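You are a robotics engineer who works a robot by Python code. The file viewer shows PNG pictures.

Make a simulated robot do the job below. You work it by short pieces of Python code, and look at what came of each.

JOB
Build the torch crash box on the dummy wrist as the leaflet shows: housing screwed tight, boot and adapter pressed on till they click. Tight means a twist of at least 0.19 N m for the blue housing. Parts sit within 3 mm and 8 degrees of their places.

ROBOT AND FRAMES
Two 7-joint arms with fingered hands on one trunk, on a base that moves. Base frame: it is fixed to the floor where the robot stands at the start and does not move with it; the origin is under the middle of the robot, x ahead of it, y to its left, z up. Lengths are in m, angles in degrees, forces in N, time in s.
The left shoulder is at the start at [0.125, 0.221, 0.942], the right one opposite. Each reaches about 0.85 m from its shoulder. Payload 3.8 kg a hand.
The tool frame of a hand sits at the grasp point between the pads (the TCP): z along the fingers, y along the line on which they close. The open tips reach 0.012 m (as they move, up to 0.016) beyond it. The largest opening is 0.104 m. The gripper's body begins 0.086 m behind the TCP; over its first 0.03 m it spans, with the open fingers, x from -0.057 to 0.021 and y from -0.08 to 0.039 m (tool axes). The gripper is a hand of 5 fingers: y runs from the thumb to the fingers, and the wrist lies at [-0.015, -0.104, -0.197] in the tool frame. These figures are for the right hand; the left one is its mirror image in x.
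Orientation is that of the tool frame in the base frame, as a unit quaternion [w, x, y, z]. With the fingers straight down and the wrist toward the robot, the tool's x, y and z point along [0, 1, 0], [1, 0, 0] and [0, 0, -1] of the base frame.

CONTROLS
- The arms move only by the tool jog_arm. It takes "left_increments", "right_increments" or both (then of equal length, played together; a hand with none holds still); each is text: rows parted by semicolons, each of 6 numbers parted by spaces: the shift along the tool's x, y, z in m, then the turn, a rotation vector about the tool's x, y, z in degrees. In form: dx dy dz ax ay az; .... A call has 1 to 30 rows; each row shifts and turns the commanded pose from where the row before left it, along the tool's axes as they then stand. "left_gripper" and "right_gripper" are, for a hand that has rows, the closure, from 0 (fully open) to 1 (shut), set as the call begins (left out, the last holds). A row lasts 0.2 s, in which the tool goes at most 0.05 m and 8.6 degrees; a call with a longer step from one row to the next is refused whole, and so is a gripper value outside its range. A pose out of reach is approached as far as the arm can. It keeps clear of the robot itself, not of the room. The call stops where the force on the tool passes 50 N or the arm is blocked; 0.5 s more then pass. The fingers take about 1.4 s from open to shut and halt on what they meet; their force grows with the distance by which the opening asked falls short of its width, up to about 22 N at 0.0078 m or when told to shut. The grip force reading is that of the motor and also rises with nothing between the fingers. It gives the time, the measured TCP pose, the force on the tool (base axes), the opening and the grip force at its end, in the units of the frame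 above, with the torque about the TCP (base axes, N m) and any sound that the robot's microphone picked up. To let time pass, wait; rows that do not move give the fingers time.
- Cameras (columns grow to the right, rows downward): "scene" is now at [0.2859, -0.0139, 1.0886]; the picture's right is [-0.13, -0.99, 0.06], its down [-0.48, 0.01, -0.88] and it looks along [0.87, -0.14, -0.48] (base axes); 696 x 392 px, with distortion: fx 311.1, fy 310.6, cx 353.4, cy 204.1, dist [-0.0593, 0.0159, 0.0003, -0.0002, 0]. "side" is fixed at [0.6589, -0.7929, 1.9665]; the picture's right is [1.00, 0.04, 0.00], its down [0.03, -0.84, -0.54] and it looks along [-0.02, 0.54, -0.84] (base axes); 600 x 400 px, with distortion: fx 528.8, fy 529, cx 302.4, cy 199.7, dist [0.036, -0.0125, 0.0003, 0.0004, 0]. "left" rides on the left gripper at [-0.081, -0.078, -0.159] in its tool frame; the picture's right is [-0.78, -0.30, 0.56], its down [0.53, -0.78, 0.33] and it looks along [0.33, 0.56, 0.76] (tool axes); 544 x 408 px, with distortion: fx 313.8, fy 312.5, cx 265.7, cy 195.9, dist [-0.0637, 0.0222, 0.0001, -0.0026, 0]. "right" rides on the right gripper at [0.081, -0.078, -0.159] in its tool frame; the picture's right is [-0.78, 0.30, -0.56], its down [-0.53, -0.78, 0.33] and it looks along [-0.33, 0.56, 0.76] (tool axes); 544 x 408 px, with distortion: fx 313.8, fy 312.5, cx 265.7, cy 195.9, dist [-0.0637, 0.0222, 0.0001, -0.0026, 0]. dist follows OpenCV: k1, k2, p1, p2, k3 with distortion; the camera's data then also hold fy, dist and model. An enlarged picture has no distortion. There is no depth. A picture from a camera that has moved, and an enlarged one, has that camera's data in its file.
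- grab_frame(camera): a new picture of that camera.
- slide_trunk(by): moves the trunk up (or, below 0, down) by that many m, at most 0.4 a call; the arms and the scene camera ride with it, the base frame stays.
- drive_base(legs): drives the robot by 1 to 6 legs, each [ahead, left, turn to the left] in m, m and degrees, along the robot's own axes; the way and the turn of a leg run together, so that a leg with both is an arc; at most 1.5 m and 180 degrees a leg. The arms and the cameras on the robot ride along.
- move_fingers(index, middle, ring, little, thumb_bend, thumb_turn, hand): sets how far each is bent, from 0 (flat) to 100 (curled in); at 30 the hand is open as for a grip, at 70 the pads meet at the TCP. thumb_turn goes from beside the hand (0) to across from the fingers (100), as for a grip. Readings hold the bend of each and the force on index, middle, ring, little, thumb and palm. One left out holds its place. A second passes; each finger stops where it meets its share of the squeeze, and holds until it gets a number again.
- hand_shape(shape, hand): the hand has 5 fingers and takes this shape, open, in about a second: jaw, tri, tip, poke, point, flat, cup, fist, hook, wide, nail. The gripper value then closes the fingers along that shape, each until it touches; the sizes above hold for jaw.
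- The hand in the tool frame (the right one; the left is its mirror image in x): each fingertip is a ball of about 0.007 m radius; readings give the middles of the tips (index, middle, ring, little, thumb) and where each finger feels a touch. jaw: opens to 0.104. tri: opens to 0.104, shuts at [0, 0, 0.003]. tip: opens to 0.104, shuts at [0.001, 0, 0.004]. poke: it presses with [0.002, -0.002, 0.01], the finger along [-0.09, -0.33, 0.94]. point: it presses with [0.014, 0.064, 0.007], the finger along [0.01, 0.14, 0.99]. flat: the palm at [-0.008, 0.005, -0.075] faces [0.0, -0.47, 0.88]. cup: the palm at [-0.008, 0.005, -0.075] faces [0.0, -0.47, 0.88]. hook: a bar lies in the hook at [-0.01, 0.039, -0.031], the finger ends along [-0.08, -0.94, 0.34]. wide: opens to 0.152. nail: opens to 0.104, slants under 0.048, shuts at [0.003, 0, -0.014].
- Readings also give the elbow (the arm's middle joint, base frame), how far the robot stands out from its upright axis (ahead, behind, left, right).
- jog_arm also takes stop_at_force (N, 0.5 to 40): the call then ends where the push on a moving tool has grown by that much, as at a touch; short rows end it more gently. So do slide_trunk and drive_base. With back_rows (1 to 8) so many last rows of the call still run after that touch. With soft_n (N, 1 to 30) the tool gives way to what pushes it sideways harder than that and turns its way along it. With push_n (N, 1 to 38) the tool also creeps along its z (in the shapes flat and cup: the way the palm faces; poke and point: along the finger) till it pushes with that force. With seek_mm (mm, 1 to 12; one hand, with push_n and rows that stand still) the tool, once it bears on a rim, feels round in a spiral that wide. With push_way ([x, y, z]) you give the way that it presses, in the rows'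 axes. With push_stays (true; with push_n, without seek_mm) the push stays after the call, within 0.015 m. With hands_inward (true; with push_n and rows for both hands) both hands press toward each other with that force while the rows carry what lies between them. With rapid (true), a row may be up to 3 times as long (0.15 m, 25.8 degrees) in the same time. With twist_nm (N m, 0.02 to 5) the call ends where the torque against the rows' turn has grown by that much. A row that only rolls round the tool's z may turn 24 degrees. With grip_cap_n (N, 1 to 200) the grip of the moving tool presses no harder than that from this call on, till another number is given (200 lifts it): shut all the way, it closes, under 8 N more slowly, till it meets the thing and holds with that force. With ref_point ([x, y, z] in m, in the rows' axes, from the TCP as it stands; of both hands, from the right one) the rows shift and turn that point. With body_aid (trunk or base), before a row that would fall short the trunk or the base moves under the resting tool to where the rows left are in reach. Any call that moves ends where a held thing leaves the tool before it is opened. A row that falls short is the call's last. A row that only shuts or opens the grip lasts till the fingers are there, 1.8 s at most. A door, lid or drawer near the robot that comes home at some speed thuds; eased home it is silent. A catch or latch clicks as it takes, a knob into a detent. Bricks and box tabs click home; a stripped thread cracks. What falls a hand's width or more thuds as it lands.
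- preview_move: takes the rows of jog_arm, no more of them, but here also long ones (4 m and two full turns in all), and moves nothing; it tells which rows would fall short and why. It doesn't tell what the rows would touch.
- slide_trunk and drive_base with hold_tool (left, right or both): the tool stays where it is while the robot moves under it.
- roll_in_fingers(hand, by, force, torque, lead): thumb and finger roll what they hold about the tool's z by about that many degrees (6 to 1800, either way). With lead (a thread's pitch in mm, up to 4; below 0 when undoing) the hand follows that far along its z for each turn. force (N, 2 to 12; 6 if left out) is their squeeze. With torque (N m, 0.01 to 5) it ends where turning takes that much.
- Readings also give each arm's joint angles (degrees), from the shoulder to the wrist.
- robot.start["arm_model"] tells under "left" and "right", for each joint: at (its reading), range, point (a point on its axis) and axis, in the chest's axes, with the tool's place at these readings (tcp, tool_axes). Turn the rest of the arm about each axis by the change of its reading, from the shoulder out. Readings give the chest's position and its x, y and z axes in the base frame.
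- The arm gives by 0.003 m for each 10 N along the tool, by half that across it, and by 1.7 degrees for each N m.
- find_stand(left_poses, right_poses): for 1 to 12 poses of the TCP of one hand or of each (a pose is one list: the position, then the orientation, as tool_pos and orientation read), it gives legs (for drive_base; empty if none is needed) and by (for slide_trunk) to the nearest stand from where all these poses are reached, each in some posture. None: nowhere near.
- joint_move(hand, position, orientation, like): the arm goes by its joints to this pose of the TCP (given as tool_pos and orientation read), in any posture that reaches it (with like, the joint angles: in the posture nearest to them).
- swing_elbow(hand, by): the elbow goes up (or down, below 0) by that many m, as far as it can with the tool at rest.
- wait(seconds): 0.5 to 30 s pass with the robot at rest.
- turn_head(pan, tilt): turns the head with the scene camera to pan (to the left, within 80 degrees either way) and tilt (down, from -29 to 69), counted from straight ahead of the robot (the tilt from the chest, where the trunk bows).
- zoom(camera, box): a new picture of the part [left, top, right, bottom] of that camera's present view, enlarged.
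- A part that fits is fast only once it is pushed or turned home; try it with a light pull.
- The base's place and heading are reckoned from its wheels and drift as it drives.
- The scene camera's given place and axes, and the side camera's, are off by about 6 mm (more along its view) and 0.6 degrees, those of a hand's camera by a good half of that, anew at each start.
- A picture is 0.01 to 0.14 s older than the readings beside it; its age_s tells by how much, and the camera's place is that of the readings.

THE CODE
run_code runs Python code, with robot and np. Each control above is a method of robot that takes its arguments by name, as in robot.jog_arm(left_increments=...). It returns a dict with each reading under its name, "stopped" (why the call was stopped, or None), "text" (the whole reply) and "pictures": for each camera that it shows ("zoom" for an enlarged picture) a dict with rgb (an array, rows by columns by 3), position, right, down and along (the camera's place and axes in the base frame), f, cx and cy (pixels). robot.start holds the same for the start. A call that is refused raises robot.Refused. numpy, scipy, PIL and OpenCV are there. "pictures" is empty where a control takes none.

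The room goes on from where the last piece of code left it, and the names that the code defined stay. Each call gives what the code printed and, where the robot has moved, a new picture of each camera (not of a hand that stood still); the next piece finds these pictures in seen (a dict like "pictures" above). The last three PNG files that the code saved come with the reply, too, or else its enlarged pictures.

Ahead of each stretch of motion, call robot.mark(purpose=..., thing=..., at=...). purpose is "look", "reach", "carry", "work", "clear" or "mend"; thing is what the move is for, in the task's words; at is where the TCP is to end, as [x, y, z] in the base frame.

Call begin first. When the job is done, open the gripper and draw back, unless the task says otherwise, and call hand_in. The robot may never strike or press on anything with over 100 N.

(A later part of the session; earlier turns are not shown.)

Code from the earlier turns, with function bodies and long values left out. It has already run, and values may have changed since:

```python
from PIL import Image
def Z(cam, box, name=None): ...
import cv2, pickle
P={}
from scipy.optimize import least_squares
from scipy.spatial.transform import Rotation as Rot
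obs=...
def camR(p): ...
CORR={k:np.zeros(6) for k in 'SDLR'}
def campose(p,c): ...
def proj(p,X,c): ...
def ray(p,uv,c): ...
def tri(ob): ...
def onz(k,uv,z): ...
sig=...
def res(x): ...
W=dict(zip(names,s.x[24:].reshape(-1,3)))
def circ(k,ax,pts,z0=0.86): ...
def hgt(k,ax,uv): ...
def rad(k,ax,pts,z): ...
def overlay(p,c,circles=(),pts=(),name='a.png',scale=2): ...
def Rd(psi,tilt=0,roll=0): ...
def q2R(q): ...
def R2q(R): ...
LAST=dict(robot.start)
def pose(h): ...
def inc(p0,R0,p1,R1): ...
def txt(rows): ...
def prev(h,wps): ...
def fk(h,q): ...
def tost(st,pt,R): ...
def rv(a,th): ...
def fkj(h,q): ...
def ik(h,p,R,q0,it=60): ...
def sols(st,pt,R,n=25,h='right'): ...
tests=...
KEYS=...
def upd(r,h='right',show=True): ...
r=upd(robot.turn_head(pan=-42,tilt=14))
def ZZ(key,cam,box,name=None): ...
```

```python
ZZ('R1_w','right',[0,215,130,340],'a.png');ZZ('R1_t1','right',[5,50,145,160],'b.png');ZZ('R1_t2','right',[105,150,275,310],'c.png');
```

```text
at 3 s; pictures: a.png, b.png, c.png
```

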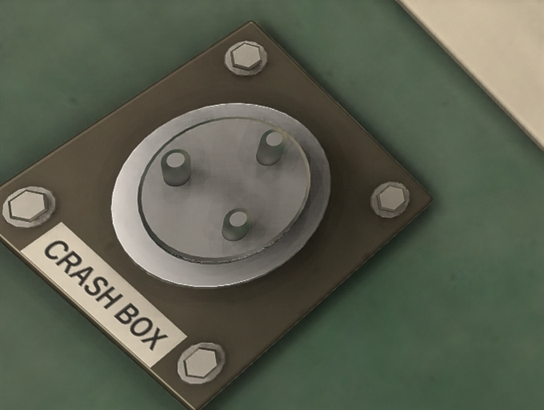

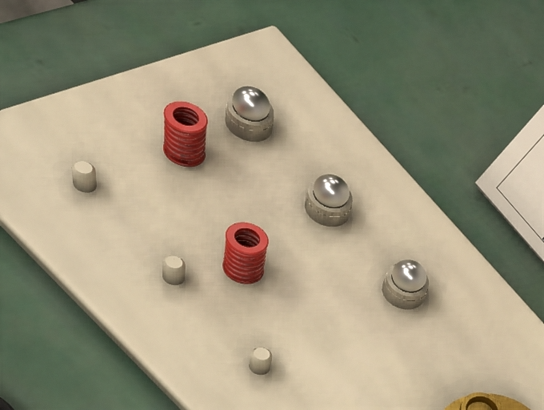

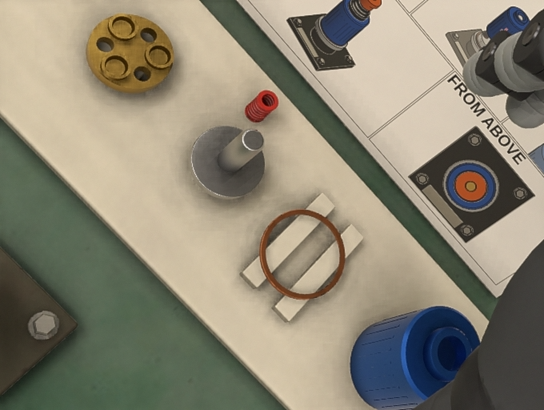

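```python
def add(k,d):
    for n,uv in d.items(): obs.setdefault(n,{})[k]=uv
add('S1_w',{'pA':(375,64),'pB':(447,65),'pC':(387,24),'NL':(269,313),'NR':(486,287),'FL':(217,145)})
add('S1_t1',{'s1':(268,108),'s2':(477,149),'b1':(283,89),'b2':(458,101),'b3':(616,112),'tFL':(170,59),'tNL':(23,321)})
add('S1_t2',{'s3':(220,128),'stem':(286,109),'house':(588,118),'ring':(396,209),'cup1':(50,160),'cup2':(97,185),'cup3':(108,159),'tNR':(668,301)})
add('R1_w',{'pA':(175,159),'pB':(237,218),'pC':(274,139),'NL':(27,206),'NR':(200,362),'FL':(246,55),'FR':(393,197)})
add('R1_t1',{'s1':(185,116),'s2':(247,237),'b1':(251,105),'b2':(331,192),'b3':(409,277),'tFL':(273,26)})
add('R1_t2',{'s3':(267,100),'stem':(253,140),'ring':(302.5,254),'cup1':(123,27),'cup2':(116,67),'cup3':(158,56)})
GROUPS=(['pA','pB','pC'],['NL','NR','FL','FR'],['b1','b2','b3'],['s1','s2','s3'],['tNL','tFL','tNR'],['cup1','cup2','cup3'])
SNAP={}; ODO=np.zeros(3)
def snap(k): return k.split('_')[0]
def cpose(k,C=None,SN=None,od=None):
    C=C or CORR; SN=SNAP if SN is None else SN; od=ODO if od is None else od
    p=P[k]; c=C[k[0]]+SN.get(snap(k),np.zeros(6)); R=camR(p); o=np.array(p['position'])+R@c[:3]; R=R@Rot.from_rotvec(c[3:]).as_matrix()
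    if len(snap(k))==1 or k[0]=='D':
        Rz=rv([0,0,1],od[2]); o=Rz@o+[od[0],od[1],0]; R=Rz@R
    return o,R
def pj(k,X,oR=None):
    o,R=oR or cpose(k); p=P[k]; v=(np.asarray(X)-o)@R
    return np.stack([p['cx']+p['f']*v[...,0]/v[...,2],p['cy']+p['f']*v[...,1]/v[...,2]],-1)
def ry(k,uv):
    o,R=cpose(k); p=P[k]; d=R@np.array([(uv[0]-p['cx'])/p['f'],(uv[1]-p['cy'])/p['f'],1]); return o,d/np.linalg.norm(d)
def tri(ob,show=False):
    A=np.zeros((3,3));b=np.zeros(3)
    for k,uv in ob.items():
        o,d=ry(k,uv);M=np.eye(3)-np.outer(d,d);A+=M;b+=M@o
    X=np.linalg.solve(A,b)
    if show: print(np.round(X,4),{k:np.round(pj(k,X)-uv,1).tolist() for k,uv in ob.items()})
    return X
def onz(k,uv,z):
    o,d=ry(k,uv); return o+d*(z-o[2])/d[2]
TOOLOBS=[]  # (key, uv, world point known from readings, sigma px)
def BA(verbose=True):
    global ODO
    names=[n for n in obs if len(obs[n])>1]; keys=sorted({k for n in names for k in obs[n]}|{t[0] for t in TOOLOBS}); sn=sorted({snap(k) for k in keys if k[0]!='D'})
    ns=len(sn); X0=np.array([W[n] if n in W else tri(obs[n]) for n in names])
    def un(x): return {k:x[6*i:6*i+6] for i,k in enumerate('SDLR')},x[24:27],{s:x[27+6*i:33+6*i] for i,s in enumerate(sn)},x[27+6*ns:].reshape(-1,3)
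    def res(x):
        C,od,SN,X=un(x); cp={k:cpose(k,C,SN,od) for k in keys}; r=[]
        for n,Xn in zip(names,X):
            for k,uv in obs[n].items(): r.append((pj(k,Xn,cp[k])-uv)/1.0)
        for k,uv,Xw,sg in TOOLOBS: r.append((pj(k,Xw,cp[k])-uv)/sg)
        for k in C: r.append(C[k]/sig[k])
        r.append(od/[.005,.005,.01])
        for s in sn: r.append(SN[s]/np.array([.0004]*3+[np.radians(.08)]*3))
        D=dict(zip(names,X))
        for grp in GROUPS:
            zs=np.array([D[g][2] for g in grp]); r.append((zs-zs.mean())/0.0002)
        return np.concatenate(r)
    x0=np.r_[np.concatenate([CORR[k] for k in 'SDLR']),ODO,np.concatenate([SNAP.get(s,np.zeros(6)) for s in sn]),X0.ravel()]
    s=least_squares(res,x0,x_scale=0.001,loss='soft_l1',f_scale=1.5,max_nfev=30)
    C,od,SN,X=un(s.x); CORR.update(C); ODO=od; SNAP.update(SN); W.update(dict(zip(names,X)))
    for k in C: print(k,np.round(C[k][:3]*1000,1),np.round(np.degrees(C[k][3:]),2))
    print('odo',np.round(od,4),'cost',s.cost)
    for k in sn: print(' snap',k,np.round(SN[k][:3]*1000,1),np.round(np.degrees(SN[k][3:]),2))
    sd=np.sqrt(np.diag(np.linalg.inv(s.jac.T@s.jac)))[27+6*ns:].reshape(-1,3)
    for n,e in zip(names,sd):
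        bad={k:np.round(pj(k,W[n])-uv,1).tolist() for k,uv in obs[n].items() if np.abs(pj(k,W[n])-uv).max()>1.8}
        if verbose or bad: print(n,np.round(W[n],4),np.round(e*1000,1),bad)
BA()
```

```text
S [-1.9  0.8  0.8] [0.2  0.21 0.19]
D [2.6 1.  4.7] [0.21 0.49 0.04]
L [ 1.1  1.6 -1.2] [-0.23 -0.2   0.28]
R [ 1.4 -0.9 -4.2] [0.06 0.25 0.01]
odo [-0.0006 -0.0017  0.0008] cost 47.5466973896131
 snap L [ 0.   0.1 -0. ] [-0.02 -0.02  0.02]
 snap R [ 0.1 -0.1 -0.1] [0.05 0.03 0.03]
 snap R1 [-0.1  0.1  0.1] [-0.04 -0.01 -0.03]
 snap S [0. 0. 0.] [ 0.01 -0.01  0.03]
 snap S1 [-0. -0. -0.] [ 0.    0.01 -0.02]
pA [ 0.6087 -0.1734  0.9176] [1.8 1.5 3.2] {}
pB [ 0.6119 -0.2009  0.9177] [1.9 1.5 3.2] {}
pC [ 0.634  -0.1844  0.9177] [1.9 1.5 3.2] {}
NL [ 0.5716 -0.1496  0.8398] [1.8 1.5 3.6] {}
NR [ 0.5817 -0.2328  0.8399] [1.9 1.6 3.6] {}
FL [ 0.655  -0.1391  0.8398] [2.1 1.6 3.6] {}
FR [ 0.6654 -0.2224  0.8398] [2.2 1.7 3.6] {}
b1 [0.7975 0.0678 0.8456] [2.9 2.3 3.7] {}
b2 [0.8036 0.0202 0.8456] [2.9 2.1 3.7] {}
b3 [ 0.8096 -0.0274  0.8456] [2.9 2.  3.7] {}
s1 [0.7669 0.0622 0.8554] [2.7 2.2 3.6] {}
s2 [0.7572 0.0057 0.8554] [2.6 2.  3.6] {}
s3 [ 0.8462 -0.1841  0.8554] [3.  1.9 3.6] {'D_tray2': [-0.7, 1.8]}
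stem [ 0.8008 -0.2034  0.8926] [2.7 1.8 3.5] {}
adap [0.5365 0.0705 0.854 ] [1.9 2.1 3.7] {'L_boot': [2.1, -0.3]}
boot [ 0.6376 -0.0199  0.8455] [2.1 1.8 3.7] {'L_tray': [1.9, 0.8]}
house [ 0.8151 -0.3783  0.9096] [2.9 2.3 3.4] {}
tNL [0.6899 0.0935 0.83  ] [2.4 2.3 3.8] {}
tFL [0.8365 0.1123 0.83  ] [3.2 2.6 3.8] {}
tNR [ 0.7563 -0.4392  0.83  ] [2.7 2.5 3.8] {}
tabNL [0.4716 0.1068 0.8194] [1.8 2.7 4.5] {}
ring [ 0.8085 -0.2808  0.8405] [2.9 2.  3.7] {}
cup1 [ 0.7971 -0.097   0.8505] [2.8 1.8 3.7] {}
cup2 [ 0.7782 -0.1177  0.8504] [2.7 1.8 3.7] {}
cup3 [ 0.805  -0.1238  0.8505] [2.8 1.8 3.7] {}
at 3 s; pictures: none, as the robot has not moved
```

```python
from scipy.spatial.transform import Slerp
def path_rows(p0,R0,wps,v=0.04,w=7.5,blend=0.03,nmin=2):
    pts=[np.array(p0,float)]+[np.array(p,float) for p,_ in wps]; Rs=[R0]+[R for _,R in wps]
    seg=[max(np.linalg.norm(pts[i+1]-pts[i])/v,np.degrees(Rot.from_matrix(Rs[i].T@Rs[i+1]).magnitude())/w,1e-3) for i in range(len(wps))]
    T=np.r_[0,np.cumsum(seg)]; sl=Slerp(T,Rot.from_matrix(np.array(Rs)))
    lin=lambda t: np.array([np.interp(t,T,[p[j] for p in pts]) for j in range(3)])
    def pos(t):
        for i in range(1,len(T)-1):
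            b=min(blend/v,seg[i-1]/2,seg[i]/2)
            if b>1e-6 and abs(t-T[i])<b:
                u=(t-T[i]+b)/(2*b); return (1-u)**2*lin(T[i]-b)+2*u*(1-u)*pts[i]+u*u*lin(T[i]+b)
        return lin(t)
    n=nmin
    while True:
        sp=np.minimum(1,np.minimum(np.arange(1,n+1),np.arange(n,0,-1))/2.5)
        if sp.sum()>=T[-1]: break
        n+=1
    ts=np.minimum(np.cumsum(sp)/sp.sum()*T[-1],T[-1]); rows=[]; p,R=pts[0],R0
    for t in ts:
        p1,R1=pos(t),sl(t).as_matrix(); rows.append(inc(p,R,p1,R1)); p,R=p1,R1
    return rows
def go(wps,h='right',w_open=None,v=0.04,w=7.5,blend=0.03,check=True,tail=0,**kw):
    p,R=pose(h); rows=path_rows(p,R,wps,v,w,blend)+[np.zeros(6)]*tail
    assert len(rows)<=30,len(rows)
    if check:
        t=robot.preview_move(**{h+'_increments':txt(rows)})['text']
        if not t.startswith('every'): print('PREVIEW:',t); raise RuntimeError('out of reach')
    a={h+'_increments':txt(rows)}; a.update(kw)
    if w_open is not None: a[h+'_gripper']=float(np.clip(1-w_open/0.104,0,1))
    r=upd(robot.jog_arm(**a),h)
    print('   err mm',np.round((pose(h)[0]-wps[-1][0])*1000,1),'deg',np.round(np.degrees(Rot.from_matrix(pose(h)[1]@wps[-1][1].T).as_rotvec()),2))
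    return r
def tips(h='right'):
    p,R=pose(h); return np.array(LAST[h+'_fingertips'])@R.T+p
robot.mark(purpose='reach',thing='copper ring',at=[0.8085,-0.2808,0.841])
r=upd(robot.hand_shape(shape='tri',hand='right')); print(r['right_fingertips'])
r=go([(np.array([0.8085,-0.2808,0.93]),Rd(75))],w_open=0.078)
print(r['right_fingertips'],r['right_bend'],r['chest position'])
```

```text
stopped: None | psi 25.1 zaxis [-0.003 -0.001 -1.   ] | {'clock': 4.1, 'tool_pos': [0.6862, -0.2724, 1.1602], 'force': [-0.1, 0.1, -0.3], 'torque': [0.02, 0.0, 0.0], 'grip_width': 0.1019, 'gripper_force': 0.0, 'finger forces': [0.0, 0.0, 0.0, 0.1, 0.0, 0.0], 'elbow': [0.4992, -0.4594, 1.0714], 'joint angles': [168.7, 63.3, -81.3, 82.1, 95.0, -115.3, 20.6]}
[[0.0082, 0.0581, 0.0025], [-0.0096, 0.0591, 0.0039], [-0.0254, -0.0069, -0.0491], [-0.0368, -0.0087, -0.0564], [0.0008, -0.0587, 0.0017]]
stopped: None | psi 74.8 zaxis [ 0.004 -0.003 -1.   ] | {'clock': 7.1, 'tool_pos': [0.8062, -0.281, 0.9293], 'force': [0.3, 0.0, 0.3], 'torque': [0.04, 0.0, 0.01], 'grip_width': 0.0759, 'gripper_force': 0.0, 'finger forces': [0.0, 0.0, 0.1, 0.1, 0.1, 0.1], 'elbow': [0.5164, -0.4839, 0.9783], 'joint angles': [128.9, 75.8, -77.4, 76.4, 114.3, -91.1, -42.7]}
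   TEXT: ["right joints allow a turn about the tool's z of: [170.0, -40.0]"]
   err mm [-2.3 -0.2 -0.7] deg [-0.14 -0.21 -0.17]
[[0.0084, 0.0463, 0.0038], [-0.008, 0.0447, 0.004], [-0.0241, -0.0073, -0.0562], [-0.0365, -0.008, -0.0619], [0.0004, -0.0468, 0.0025]] [40.0, 40.0, 95.0, 96.0, 42.0, 99.0] [0.1889, -0.0883, 0.9611]
at 7 s; pictures: scene, right, side
```

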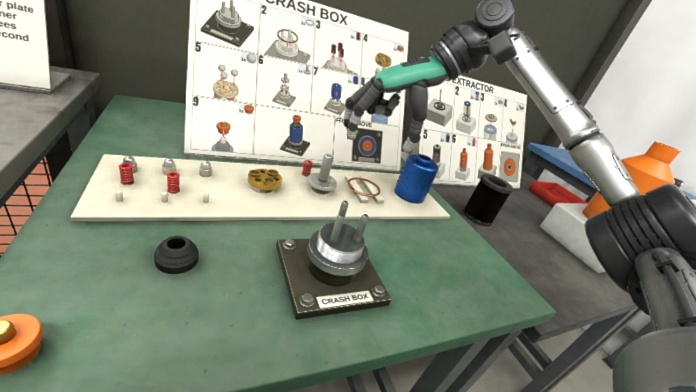

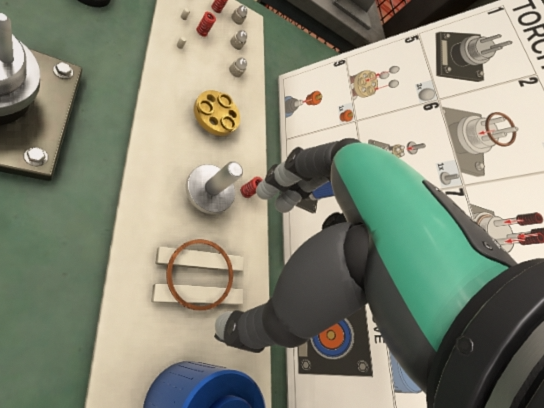

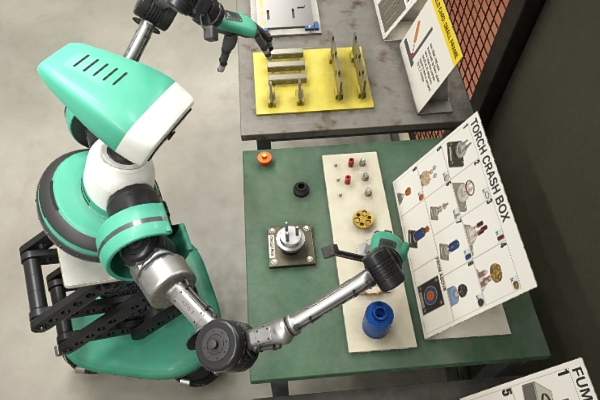

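```python
def ov(k,circles=(),pts=(),spheres=(),name='a.png',scale=2,col=(0,255,0)):
    p=P[k]; im=cv2.resize(p['rgb'].copy(),None,fx=scale,fy=scale,interpolation=cv2.INTER_CUBIC); oR=cpose(k)
    t=np.linspace(0,2*np.pi,37)[:-1]; S=lambda u:(int(round((u[0]+.5)*scale-.5)),int(round((u[1]+.5)*scale-.5)))
    for (x,y,z,r) in circles:
        for u in pj(k,np.stack([x+r*np.cos(t),y+r*np.sin(t),z+0*t],-1),oR): cv2.circle(im,S(u),1,col,-1)
    for (x,y,z,r) in spheres:
        c=np.array([x,y,z]); d=c-oR[0]; d/=np.linalg.norm(d); e1=np.cross(d,[0,0,1.]); e1/=np.linalg.norm(e1); e2=np.cross(d,e1)
        for u in pj(k,c+r*(np.outer(np.cos(t),e1)+np.outer(np.sin(t),e2)),oR): cv2.circle(im,S(u),1,(0,255,255),-1)
    for X in pts: cv2.drawMarker(im,S(pj(k,X,oR)),(255,0,255),cv2.MARKER_CROSS,12,1)
    Image.fromarray(im).save(name)
CAMN={'S':'scene','R':'right','L':'left','D':'side'}
def around(key,X,half=0.05,name=None):
    cam=CAMN[key[0]]; g=robot.grab_frame(camera=cam)['pictures'][cam]
    R=camR(g); v=(np.array(X)-g['position'])@R
    uv=cv2.projectPoints(v.reshape(1,3),np.zeros(3),np.zeros(3),np.array([[g['f'],0,g['cx']],[0,g['fy'],g['cy']],[0,0,1.]]),np.array(g['dist'],float))[0].ravel()
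    H,Wd=g['rgb'].shape[:2]; hh=g['f']*half/v[2]; hw=hh*Wd/H
    x0=np.clip(uv[0]-hw,0,max(0,Wd-2*hw)); y0=np.clip(uv[1]-hh,0,max(0,H-2*hh))
    return ZZ(key,cam,[int(x0),int(y0),int(min(Wd,x0+2*hw)),int(min(H,y0+2*hh))],name)
T=tips(); TS=[(*t,.007) for t in T[[0,1,4]]]
around('S2_a',[.8,-.28,.895],.075); ov('S2_a',[(*W['ring'],.03)],[W['stem'],W['house'],W['s3']],TS,'a.png')
ZZ('R2_a','right',[140,150,330,360]); ov('R2_a',[(*W['ring'],.03)],[W['stem'],W['s3']],TS,'b.png')
ZZ('R2_b','right',[0,0,260,185],'c.png');
```

```text
at 7 s; pictures: a.png, b.png, c.png
```

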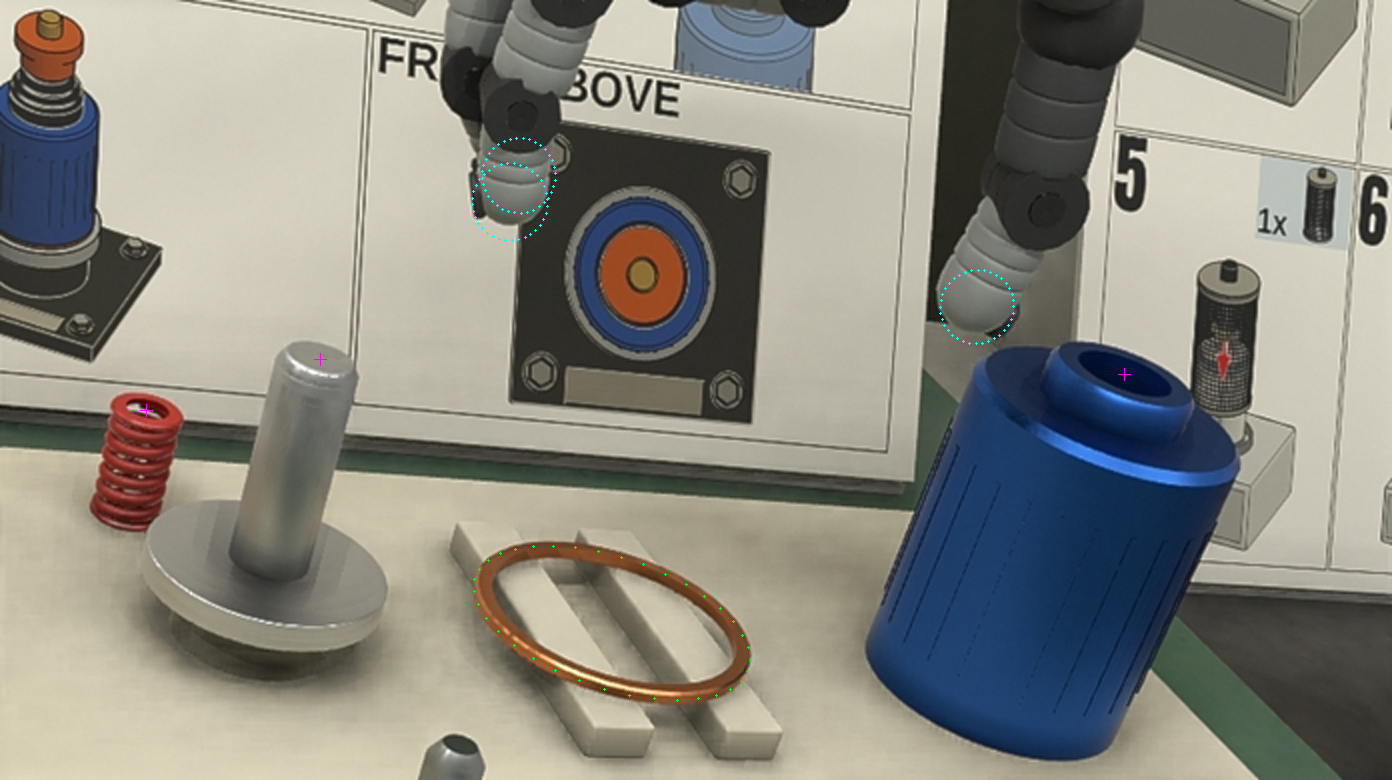

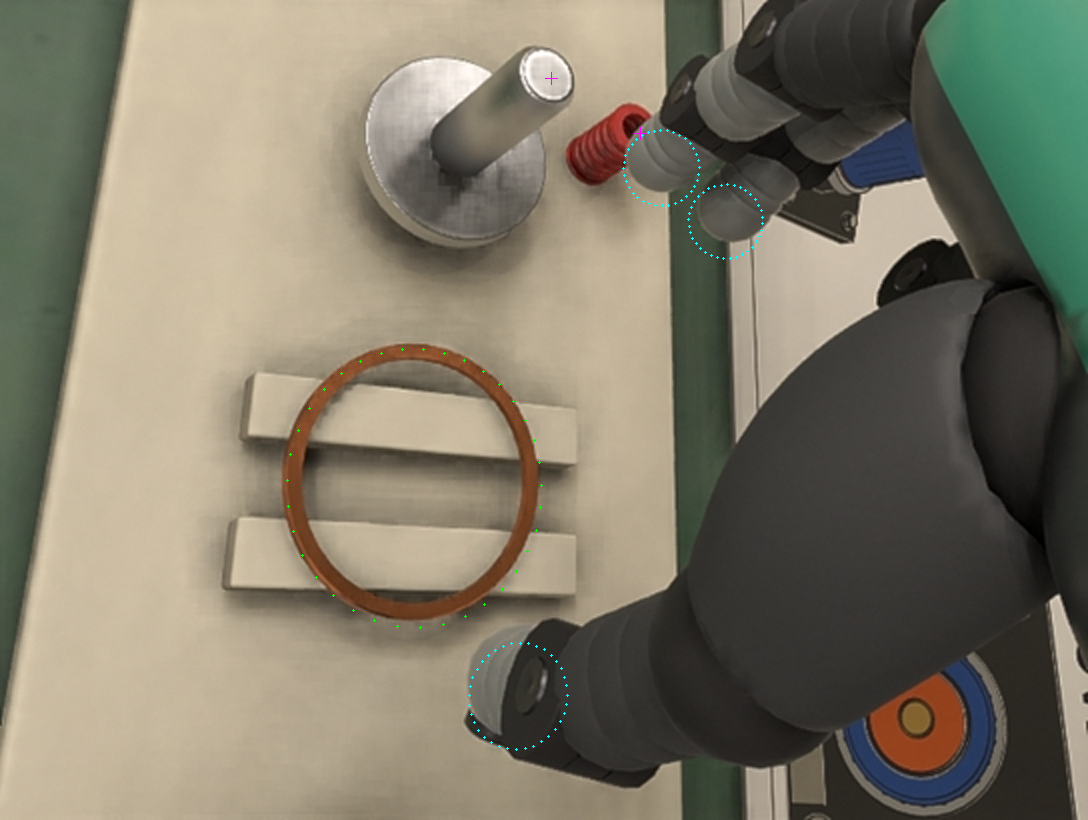

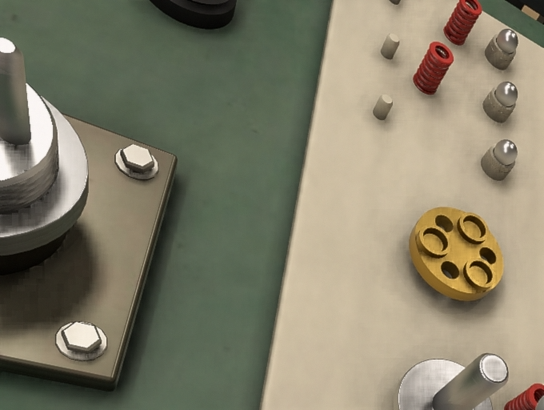

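```python
h2=lambda u,v:(u/2-.25,v/2-.25)
add('S2_a',{'ring':h2(611.5,622),'stem':h2(318,358),'s3':h2(147,409),'house':h2(1124,373),'pC':h2(461,744)})
add('R2_a',{'ring':h2(410.5,481.5),'stem':h2(547,73),'s3':h2(635,125)})
add('R2_b',{'FL':(138,157),'FR':(81,337),'pC':(7,46),'s2':(441,52),'b1':(506,41),'b2':(506,95),'b3':(505,153),'cup1':(473,228),'cup2':(433,240),'cup3':(480,274)})
TOOLOBS+=[('S2_a',h2(512,193),T[0],2.),('S2_a',h2(977,297),T[4],2.),('R2_a',h2(660,158),T[0],2.),('R2_a',h2(730,209),T[1],2.)]
BA()
for k,uv,X,s_ in TOOLOBS: print(k,np.round(pj(k,X)-uv,1))
```

```text
S [-2.4  2.6 -0. ] [0.16 0.24 0.19]
D [3.4 2.5 2.2] [0.23 0.43 0.07]
L [ 1.1  2.8 -1. ] [-0.27 -0.17  0.31]
R [ 0.9  0.1 -4.6] [ 0.01  0.27 -0.02]
odo [-0.0008 -0.0015  0.0007] cost 66.26786701096815
 snap L [ 0.   0.1 -0. ] [-0.02 -0.02  0.03]
 snap R [ 0.1 -0.1 -0.1] [0.04 0.03 0.03]
 snap R1 [-0.2 -0.1  0.2] [-0.02 -0.05  0.  ]
 snap R2 [ 0.1  0.2 -0.1] [-0.02  0.04 -0.03]
 snap S [-0.  0. -0.] [ 0.01 -0.02  0.03]
 snap S1 [-0. -0. -0.] [-0.    0.01 -0.02]
 snap S2 [0. 0. 0.] [-0.    0.01 -0.01]
pA [ 0.6078 -0.1735  0.9156] [0.7 0.6 0.7] {}
pB [ 0.6111 -0.2011  0.9157] [0.7 0.6 0.7] {}
pC [ 0.6334 -0.1844  0.9156] [0.6 0.5 0.7] {'R2_b': [-3.5, 0.2]}
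NL [ 0.5706 -0.1495  0.8376] [0.7 0.7 0.8] {}
NR [ 0.5807 -0.2331  0.8376] [0.7 0.6 0.8] {}
FL [ 0.6542 -0.139   0.8376] [0.7 0.6 0.8] {}
FR [ 0.6645 -0.2228  0.8376] [0.7 0.6 0.8] {}
b1 [0.7972 0.0684 0.8434] [1.  0.9 0.8] {}
b2 [0.8034 0.0207 0.8434] [0.9 0.8 0.8] {}
b3 [ 0.8094 -0.027   0.8434] [0.9 0.7 0.8] {}
s1 [0.7664 0.0628 0.8534] [1.  0.9 0.7] {}
s2 [0.7567 0.0062 0.8534] [0.9 0.8 0.7] {}
s3 [ 0.8457 -0.1842  0.8534] [0.8 0.6 0.7] {'R2_a': [0.1, 2.2]}
stem [ 0.8005 -0.2035  0.8906] [0.7 0.5 0.7] {}
adap [0.5354 0.0713 0.852 ] [1.1 1.1 1. ] {'L_boot': [2.2, -0.2]}
boot [ 0.6368 -0.0194  0.8433] [0.9 0.8 0.8] {'L_tray': [1.9, 0.8]}
house [ 0.8148 -0.3792  0.9076] [0.9 0.6 0.7] {}
tNL [0.6893 0.0943 0.8277] [1.  1.  0.8] {}
tFL [0.8363 0.113  0.8277] [1.1 1.  0.8] {}
tNR [ 0.7557 -0.4402  0.8277] [0.9 0.8 0.8] {}
tabNL [0.4702 0.1077 0.8175] [1.2 1.7 2.1] {}
ring [ 0.8081 -0.2815  0.838 ] [0.8 0.5 0.8] {'R2_a': [2.6, -1.4]}
cup1 [ 0.7969 -0.097   0.8481] [0.8 0.6 0.7] {}
cup2 [ 0.7778 -0.1177  0.8481] [0.7 0.6 0.7] {}
cup3 [ 0.805  -0.1239  0.8481] [0.8 0.6 0.7] {}
S2_a [-1. -1.]
S2_a [-0.4 -0.5]
R2_a [1.1 0.9]
R2_a [-2.   2.2]
at 7 s; pictures: none, as the robot has not moved
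```

```python
def ontoolx(k,uv,x0=0,h='right'):
    p,R=pose(h); o,d=ry(k,uv); o=R.T@(o-p); d=R.T@d; return o+d*(x0-o[0])/d[0]
for uv in ((1018,318),(1088,210),(1105,130),(1115,70),(1142,10),(940,290),(985,185),(1003,110)): print(uv,np.round(ontoolx('S2_a',h2(*uv)),4))
print(onz('R2_a',h2(410.5,481.5),.8395), rad('R',[0,0],[],0) if 0 else '')
c=onz('R2_a',h2(410.5,481.5),.8395)
print([np.round(np.linalg.norm(onz('R2_a',h2(*uv),.8395)[:2]-c[:2]),4) for uv in ((283,482),(538,482),(410,344),(410,619),(302,482),(521,482),(410,360),(410,601))])
print([np.round(onz('R2_a',h2(*uv),.836),4) for uv in ((255,373),(576,408),(576,596),(231,590))])
around('S2_h',[.8,-.3,.98],.12,'a.png');
```

```text
(1018, 318) [ 0.     -0.0564  0.0047]
(1088, 210) [ 0.     -0.0612 -0.0194]
(1105, 130) [ 0.     -0.0584 -0.0347]
(1115, 70) [ 0.     -0.0558 -0.0458]
(1142, 10) [ 0.     -0.0563 -0.0574]
(940, 290) [-0.     -0.0398  0.0034]
(985, 185) [ 0.     -0.0406 -0.0187]
(1003, 110) [ 0.     -0.0387 -0.0332]
[ 0.80641309 -0.28265353  0.8395    ] 
[np.float64(0.0282), np.float64(0.0319), np.float64(0.0309), np.float64(0.0285), np.float64(0.0242), np.float64(0.0274), np.float64(0.0271), np.float64(0.0249)]
[array([ 0.7687, -0.2664,  0.836 ]), array([ 0.8475, -0.2559,  0.836 ]), array([ 0.8534, -0.2998,  0.836 ]), array([ 0.7743, -0.31  ,  0.836 ])]
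at 7 s; pictures: a.png
```

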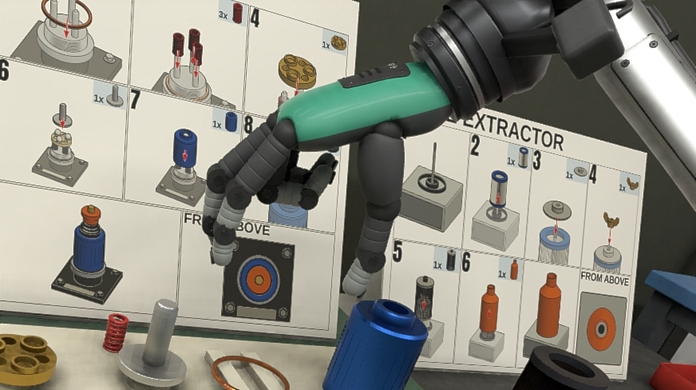

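```python
obs['ring']['R2_a']=tuple(pj('R2_a',[.8082,-.2814,.8395]))
RING=np.array([.8082,-.2814,.838])
r=go([(np.array([.8082,-.2814,.856]),Rd(79))],w_open=0.070,v=0.025)
T=tips(); print(np.round(T,4)); TS=[(*t,.0065) for t in T[[0,1,4]]]
around('S3_a',[.808,-.28,.855],.05); ov('S3_a',[(*RING,.03)],[W['stem'],W['house'],W['s3']],TS,'a.png')
around('R3_a',[.808,-.275,.84],.06); ov('R3_a',[(*RING,.03)],[W['stem'],W['s3']],TS,'b.png')
```

```text
stopped: None | psi 79.1 zaxis [-0.002  0.004 -1.   ] | {'clock': 8.5, 'tool_pos': [0.8102, -0.2802, 0.8584], 'force': [-0.1, 0.4, 0.9], 'torque': [0.02, 0.01, 0.01], 'grip_width': 0.0692, 'gripper_force': 0.1, 'finger forces': [0.0, 0.1, 0.0, 0.1, 0.1, 0.1], 'elbow': [0.5048, -0.4931, 0.9604], 'joint angles': [120.0, 79.0, -78.8, 79.4, 117.4, -84.1, -51.0]}
   TEXT: ["right joints allow a turn about the tool's z of: [200.0, -50.0]"]
   err mm [2.  1.2 2.4] deg [0.24 0.09 0.09]
[[ 0.8108 -0.2384  0.8544]
 [ 0.8269 -0.2402  0.8544]
 [ 0.8326 -0.2922  0.9145]
 [ 0.8446 -0.2952  0.9202]
 [ 0.8025 -0.3225  0.8555]]
at 9 s; pictures: scene, right, side, a.png, b.png
```

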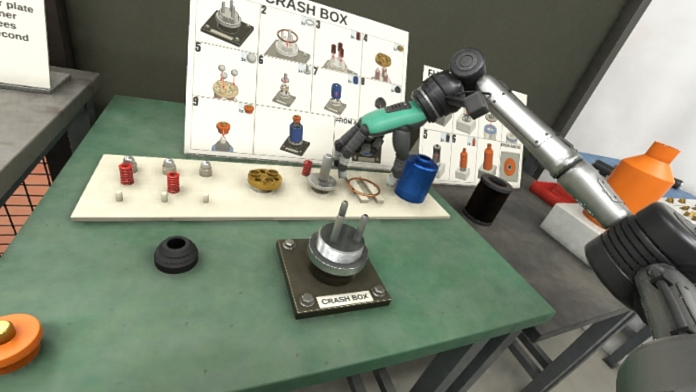

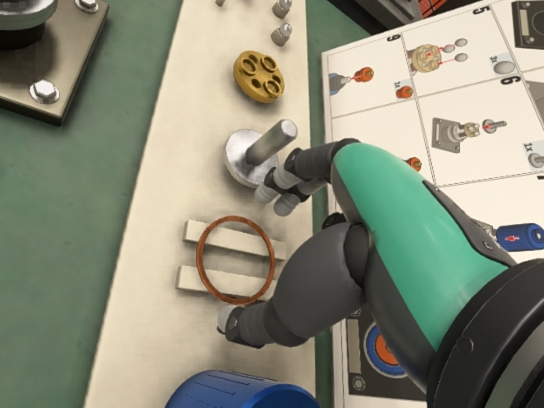

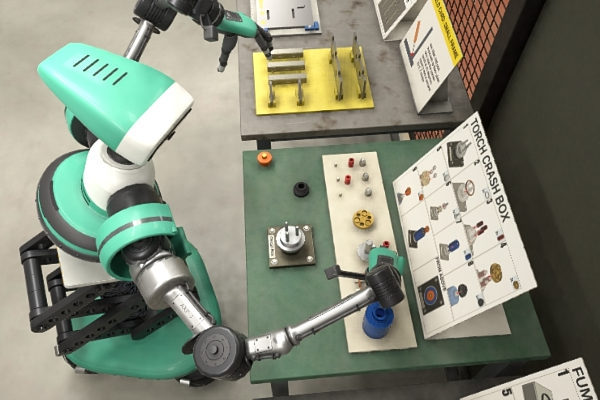

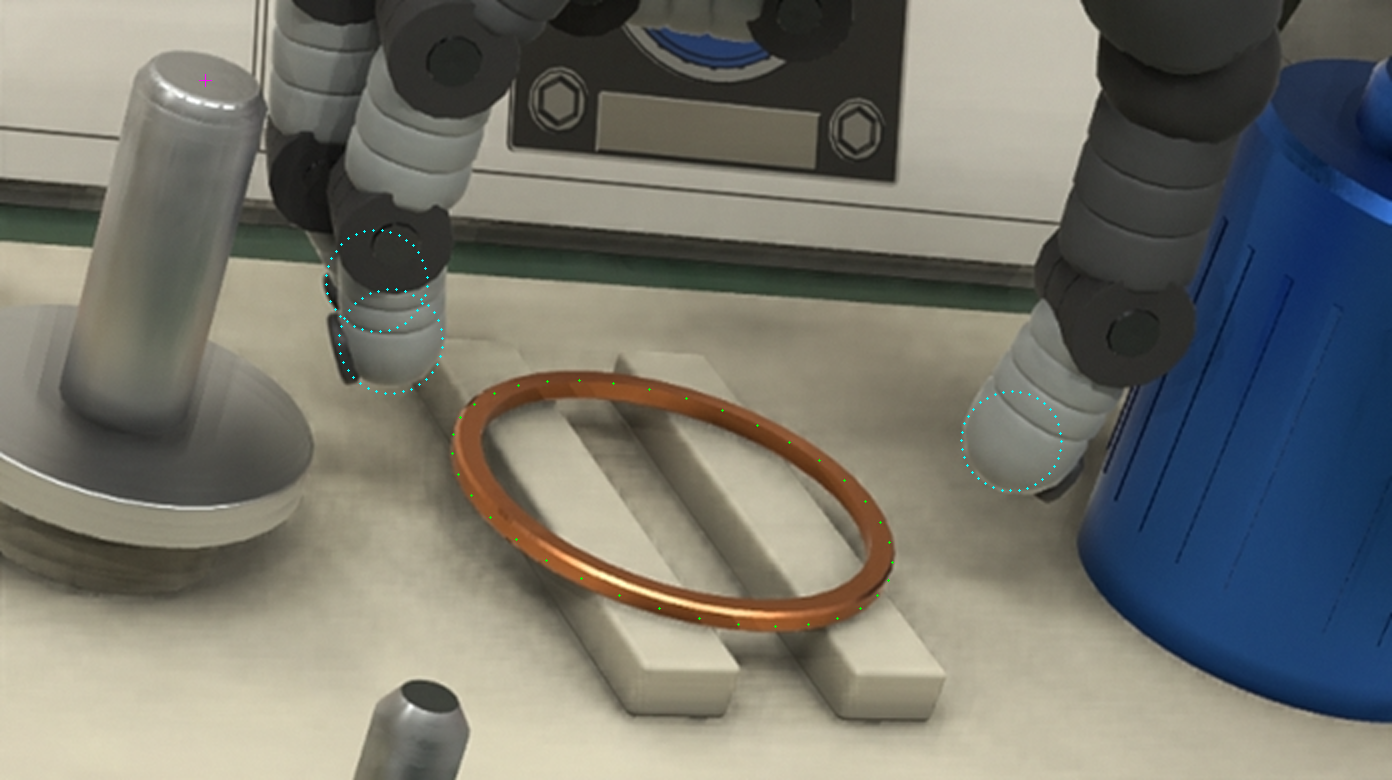

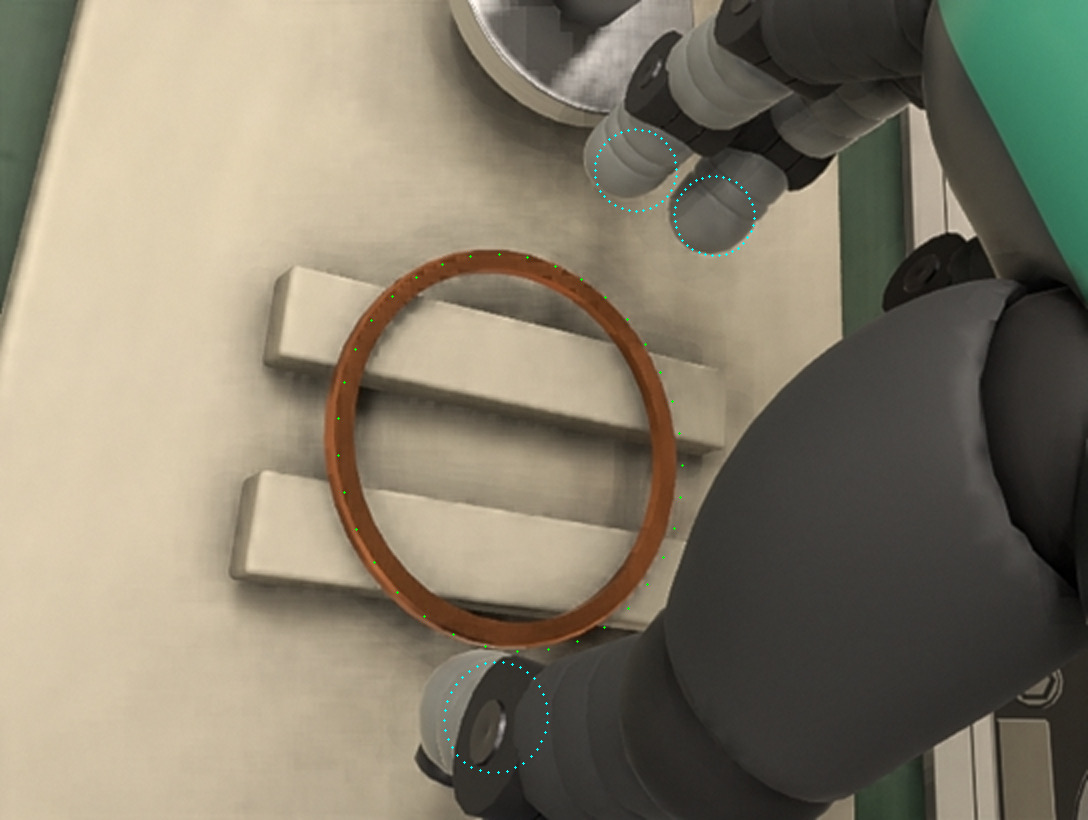

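```python
r=go([(np.array([.8074,-.2812,.8415]),Rd(79))],v=0.008,stop_at_force=4)
print(np.round(tips(),4))
def grip(w=0.0,cap=None,h='right',n=1,**kw):
    a={h+'_increments':txt([np.zeros(6)]*n),h+'_gripper':float(np.clip(1-w/0.104,0,1))}; a.update(kw)
    if cap: a['grip_cap_n']=cap
    return upd(robot.jog_arm(**a),h)
if r['stopped'] is None and abs(tips()[[0,1,4],2].mean()-.838)<0.0018:
    r=grip(0.045,cap=6)
T=tips(); print(np.round(T,4)); TS=[(*t,.0065) for t in T[[0,1,4]]]
around('S4_a',[.808,-.28,.85],.045); ov('S4_a',[(*RING,.03)],[W['stem'],W['house'],W['s3']],TS,'a.png')
around('R4_a',[.808,-.275,.84],.05); ov('R4_a',[(*RING,.03)],[W['stem'],W['s3']],TS,'b.png')
```

```text
stopped: None | psi 79.1 zaxis [-0.002  0.004 -1.   ] | {'clock': 10.0, 'tool_pos': [0.8086, -0.282, 0.8409], 'force': [-0.1, 0.9, 0.1], 'torque': [0.03, -0.01, -0.02], 'grip_width': 0.0692, 'gripper_force': 0.0, 'finger forces': [0.1, 0.0, 0.0, 0.0, 0.1, 0.0], 'elbow': [0.5067, -0.4989, 0.9565], 'joint angles': [117.9, 80.4, -79.2, 80.9, 117.8, -81.7, -52.0]}
   TEXT: ["right joints allow a turn about the tool's z of: [200.0, -60.0]"]
   err mm [ 1.2 -0.8 -0.6] deg [0.24 0.09 0.09]
[[ 0.8092 -0.2402  0.8369]
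 [ 0.8253 -0.242   0.8369]
 [ 0.831  -0.294   0.897 ]
 [ 0.843  -0.297   0.9027]
 [ 0.8009 -0.3243  0.838 ]]
stopped: None | psi 79.1 zaxis [-0.002  0.004 -1.   ] | {'clock': 11.1, 'tool_pos': [0.8086, -0.2819, 0.8411], 'force': [-0.9, -0.2, 0.6], 'torque': [0.0, -0.01, -0.01], 'grip_width': 0.0543, 'gripper_force': 6.1, 'finger forces': [3.3, 2.4, 0.0, 0.0, 5.4, 0.1], 'elbow': [0.5067, -0.4989, 0.9565], 'joint angles': [117.9, 80.4, -79.2, 80.9, 117.8, -81.8, -52.0]}
   TEXT: ["right joints allow a turn about the tool's z of: [200.0, -60.0]"]
[[ 0.807  -0.2459  0.8374]
 [ 0.8238 -0.2496  0.8376]
 [ 0.832  -0.2938  0.9003]
 [ 0.843  -0.2954  0.9075]
 [ 0.8022 -0.3156  0.8381]]
at 11 s; pictures: scene, right, side, a.png, b.png
```

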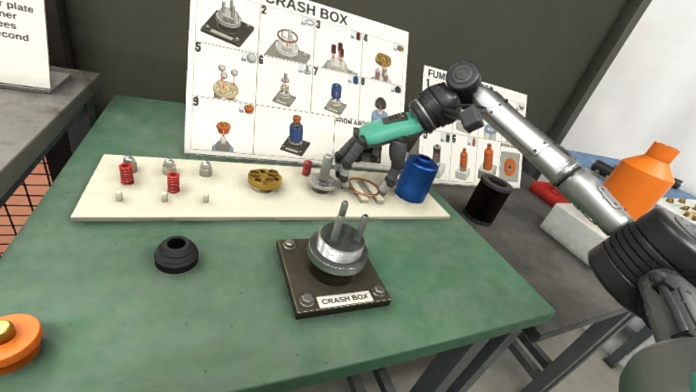

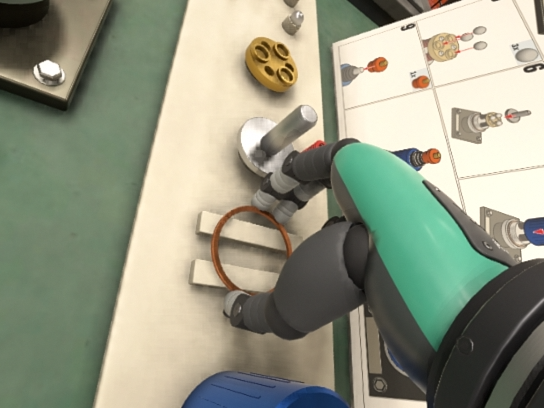

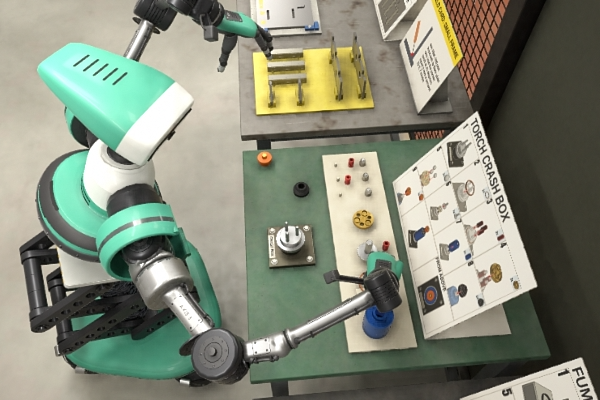

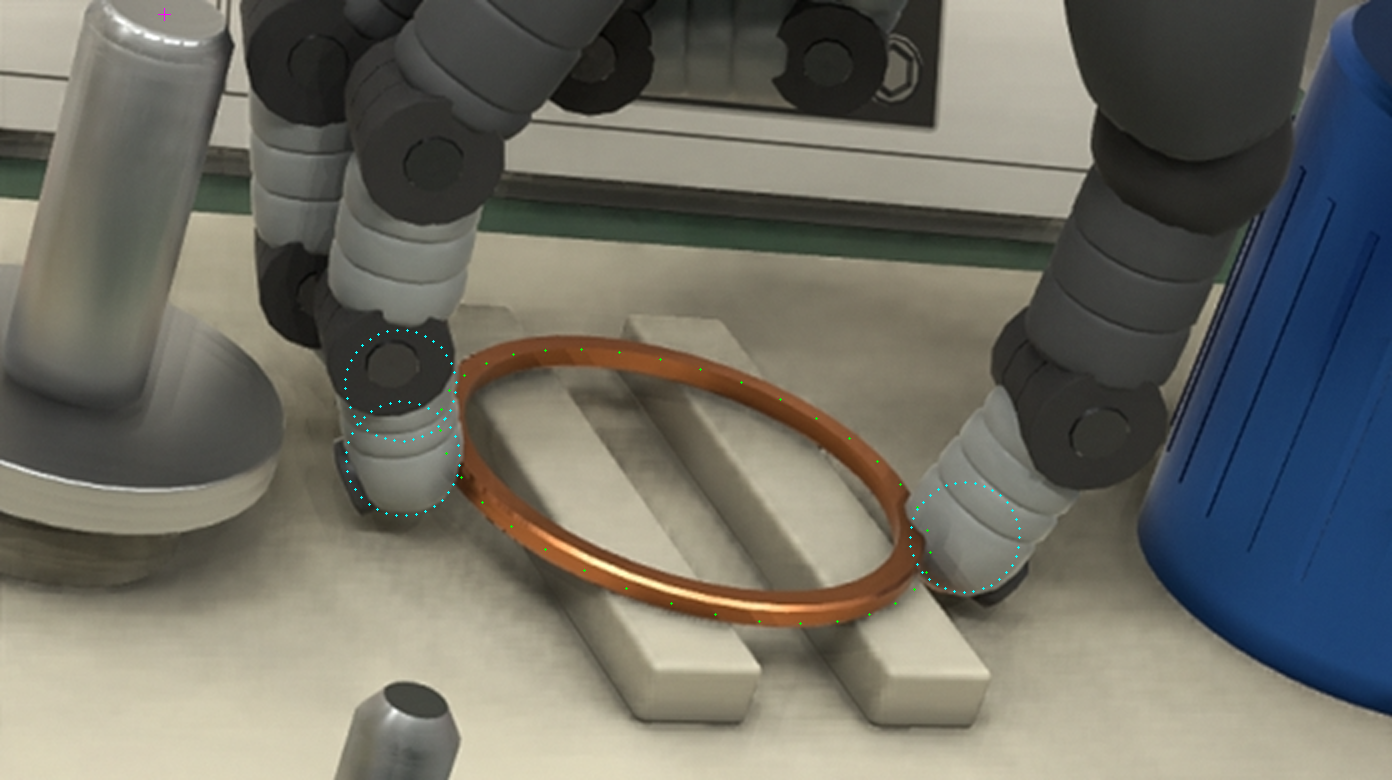

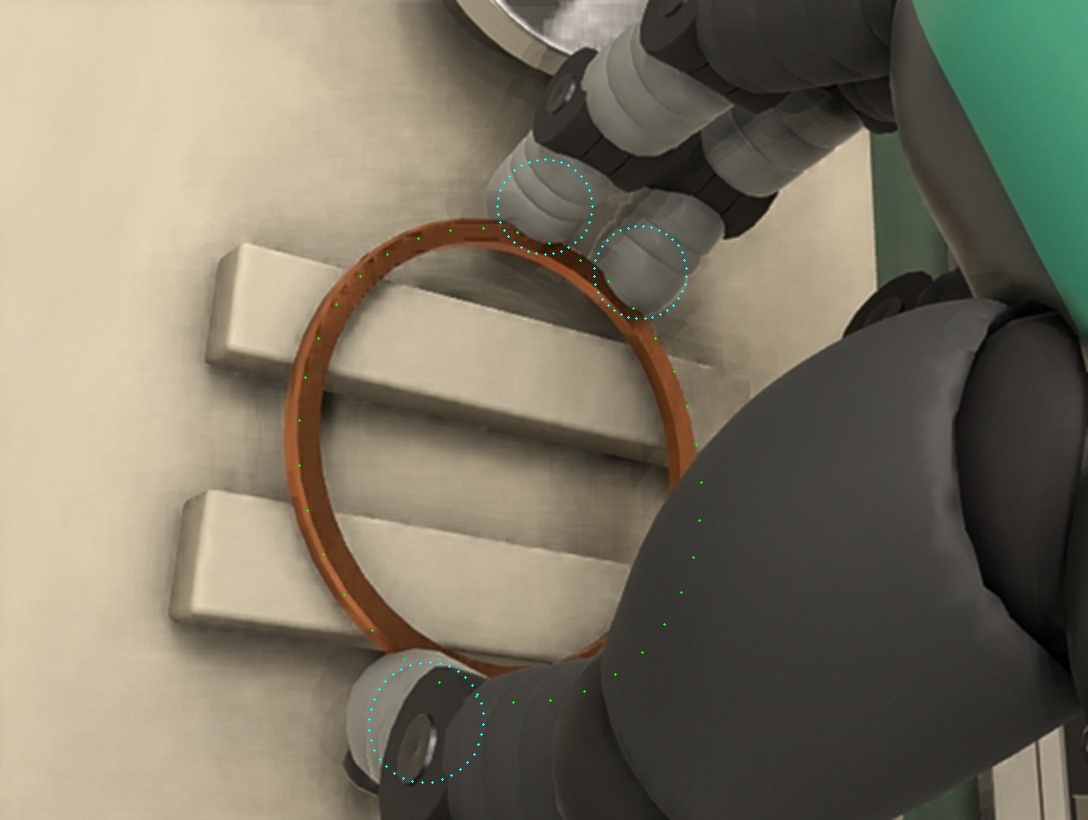

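```python
AX=(W['pA']+W['pB']+W['pC'])[:2]/3; print(AX)
robot.mark(purpose='carry',thing='copper ring onto the dummy wrist',at=[AX[0],AX[1],0.873])
p,R=pose('right')
r=go([(p+[0,0,0.075],R),(np.array([.74,-.245,.955]),Rd(77)),(np.r_[AX,0.95],Rd(75)),(np.r_[AX,0.928],Rd(75))],v=0.03)
T=tips(); print(np.round(T,4)); TS=[(*t,.0065) for t in T[[0,1,4]]]
FIX=lambda:[(*AX,.8815,.0255),(*AX,.865,.034)]
PINS=lambda:[W['pA'],W['pB'],W['pC']]
p,R=pose('right')
around('S5_a',[*AX,.9],.055); ov('S5_a',FIX()+[(*(p+R@[0,0,.003]),.03)],PINS(),TS,'a.png')
around('R5_a',[*AX,.9],.06); ov('R5_a',FIX()+[(*(p+R@[0,0,.003]),.03)],PINS(),TS,'b.png')
```

```text
[ 0.61744098 -0.18632283]
stopped: None | psi 75.3 zaxis [ 0.003 -0.008 -1.   ] | {'clock': 14.2, 'tool_pos': [0.6164, -0.1845, 0.9267], 'force': [0.4, -0.2, 0.8], 'torque': [0.03, -0.03, -0.01], 'grip_width': 0.054, 'gripper_force': 6.4, 'finger forces': [3.0, 2.6, 0.0, 0.0, 5.4, 0.0], 'elbow': [0.4566, -0.532, 0.9589], 'joint angles': [127.4, 91.1, -68.0, 124.6, 118.3, -82.7, -10.1]}
   TEXT: ["right joints allow a turn about the tool's z of: [100.0, -90.0]"]
   err mm [-1.   1.8 -1.3] deg [-0.48 -0.17  0.3 ]
[[ 0.6177 -0.1488  0.9223]
 [ 0.6337 -0.1533  0.9229]
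 [ 0.6397 -0.1952  0.9915]
 [ 0.6512 -0.1979  0.9968]
 [ 0.6062 -0.2178  0.9242]]
at 14 s; pictures: scene, right, side, a.png, b.png
```

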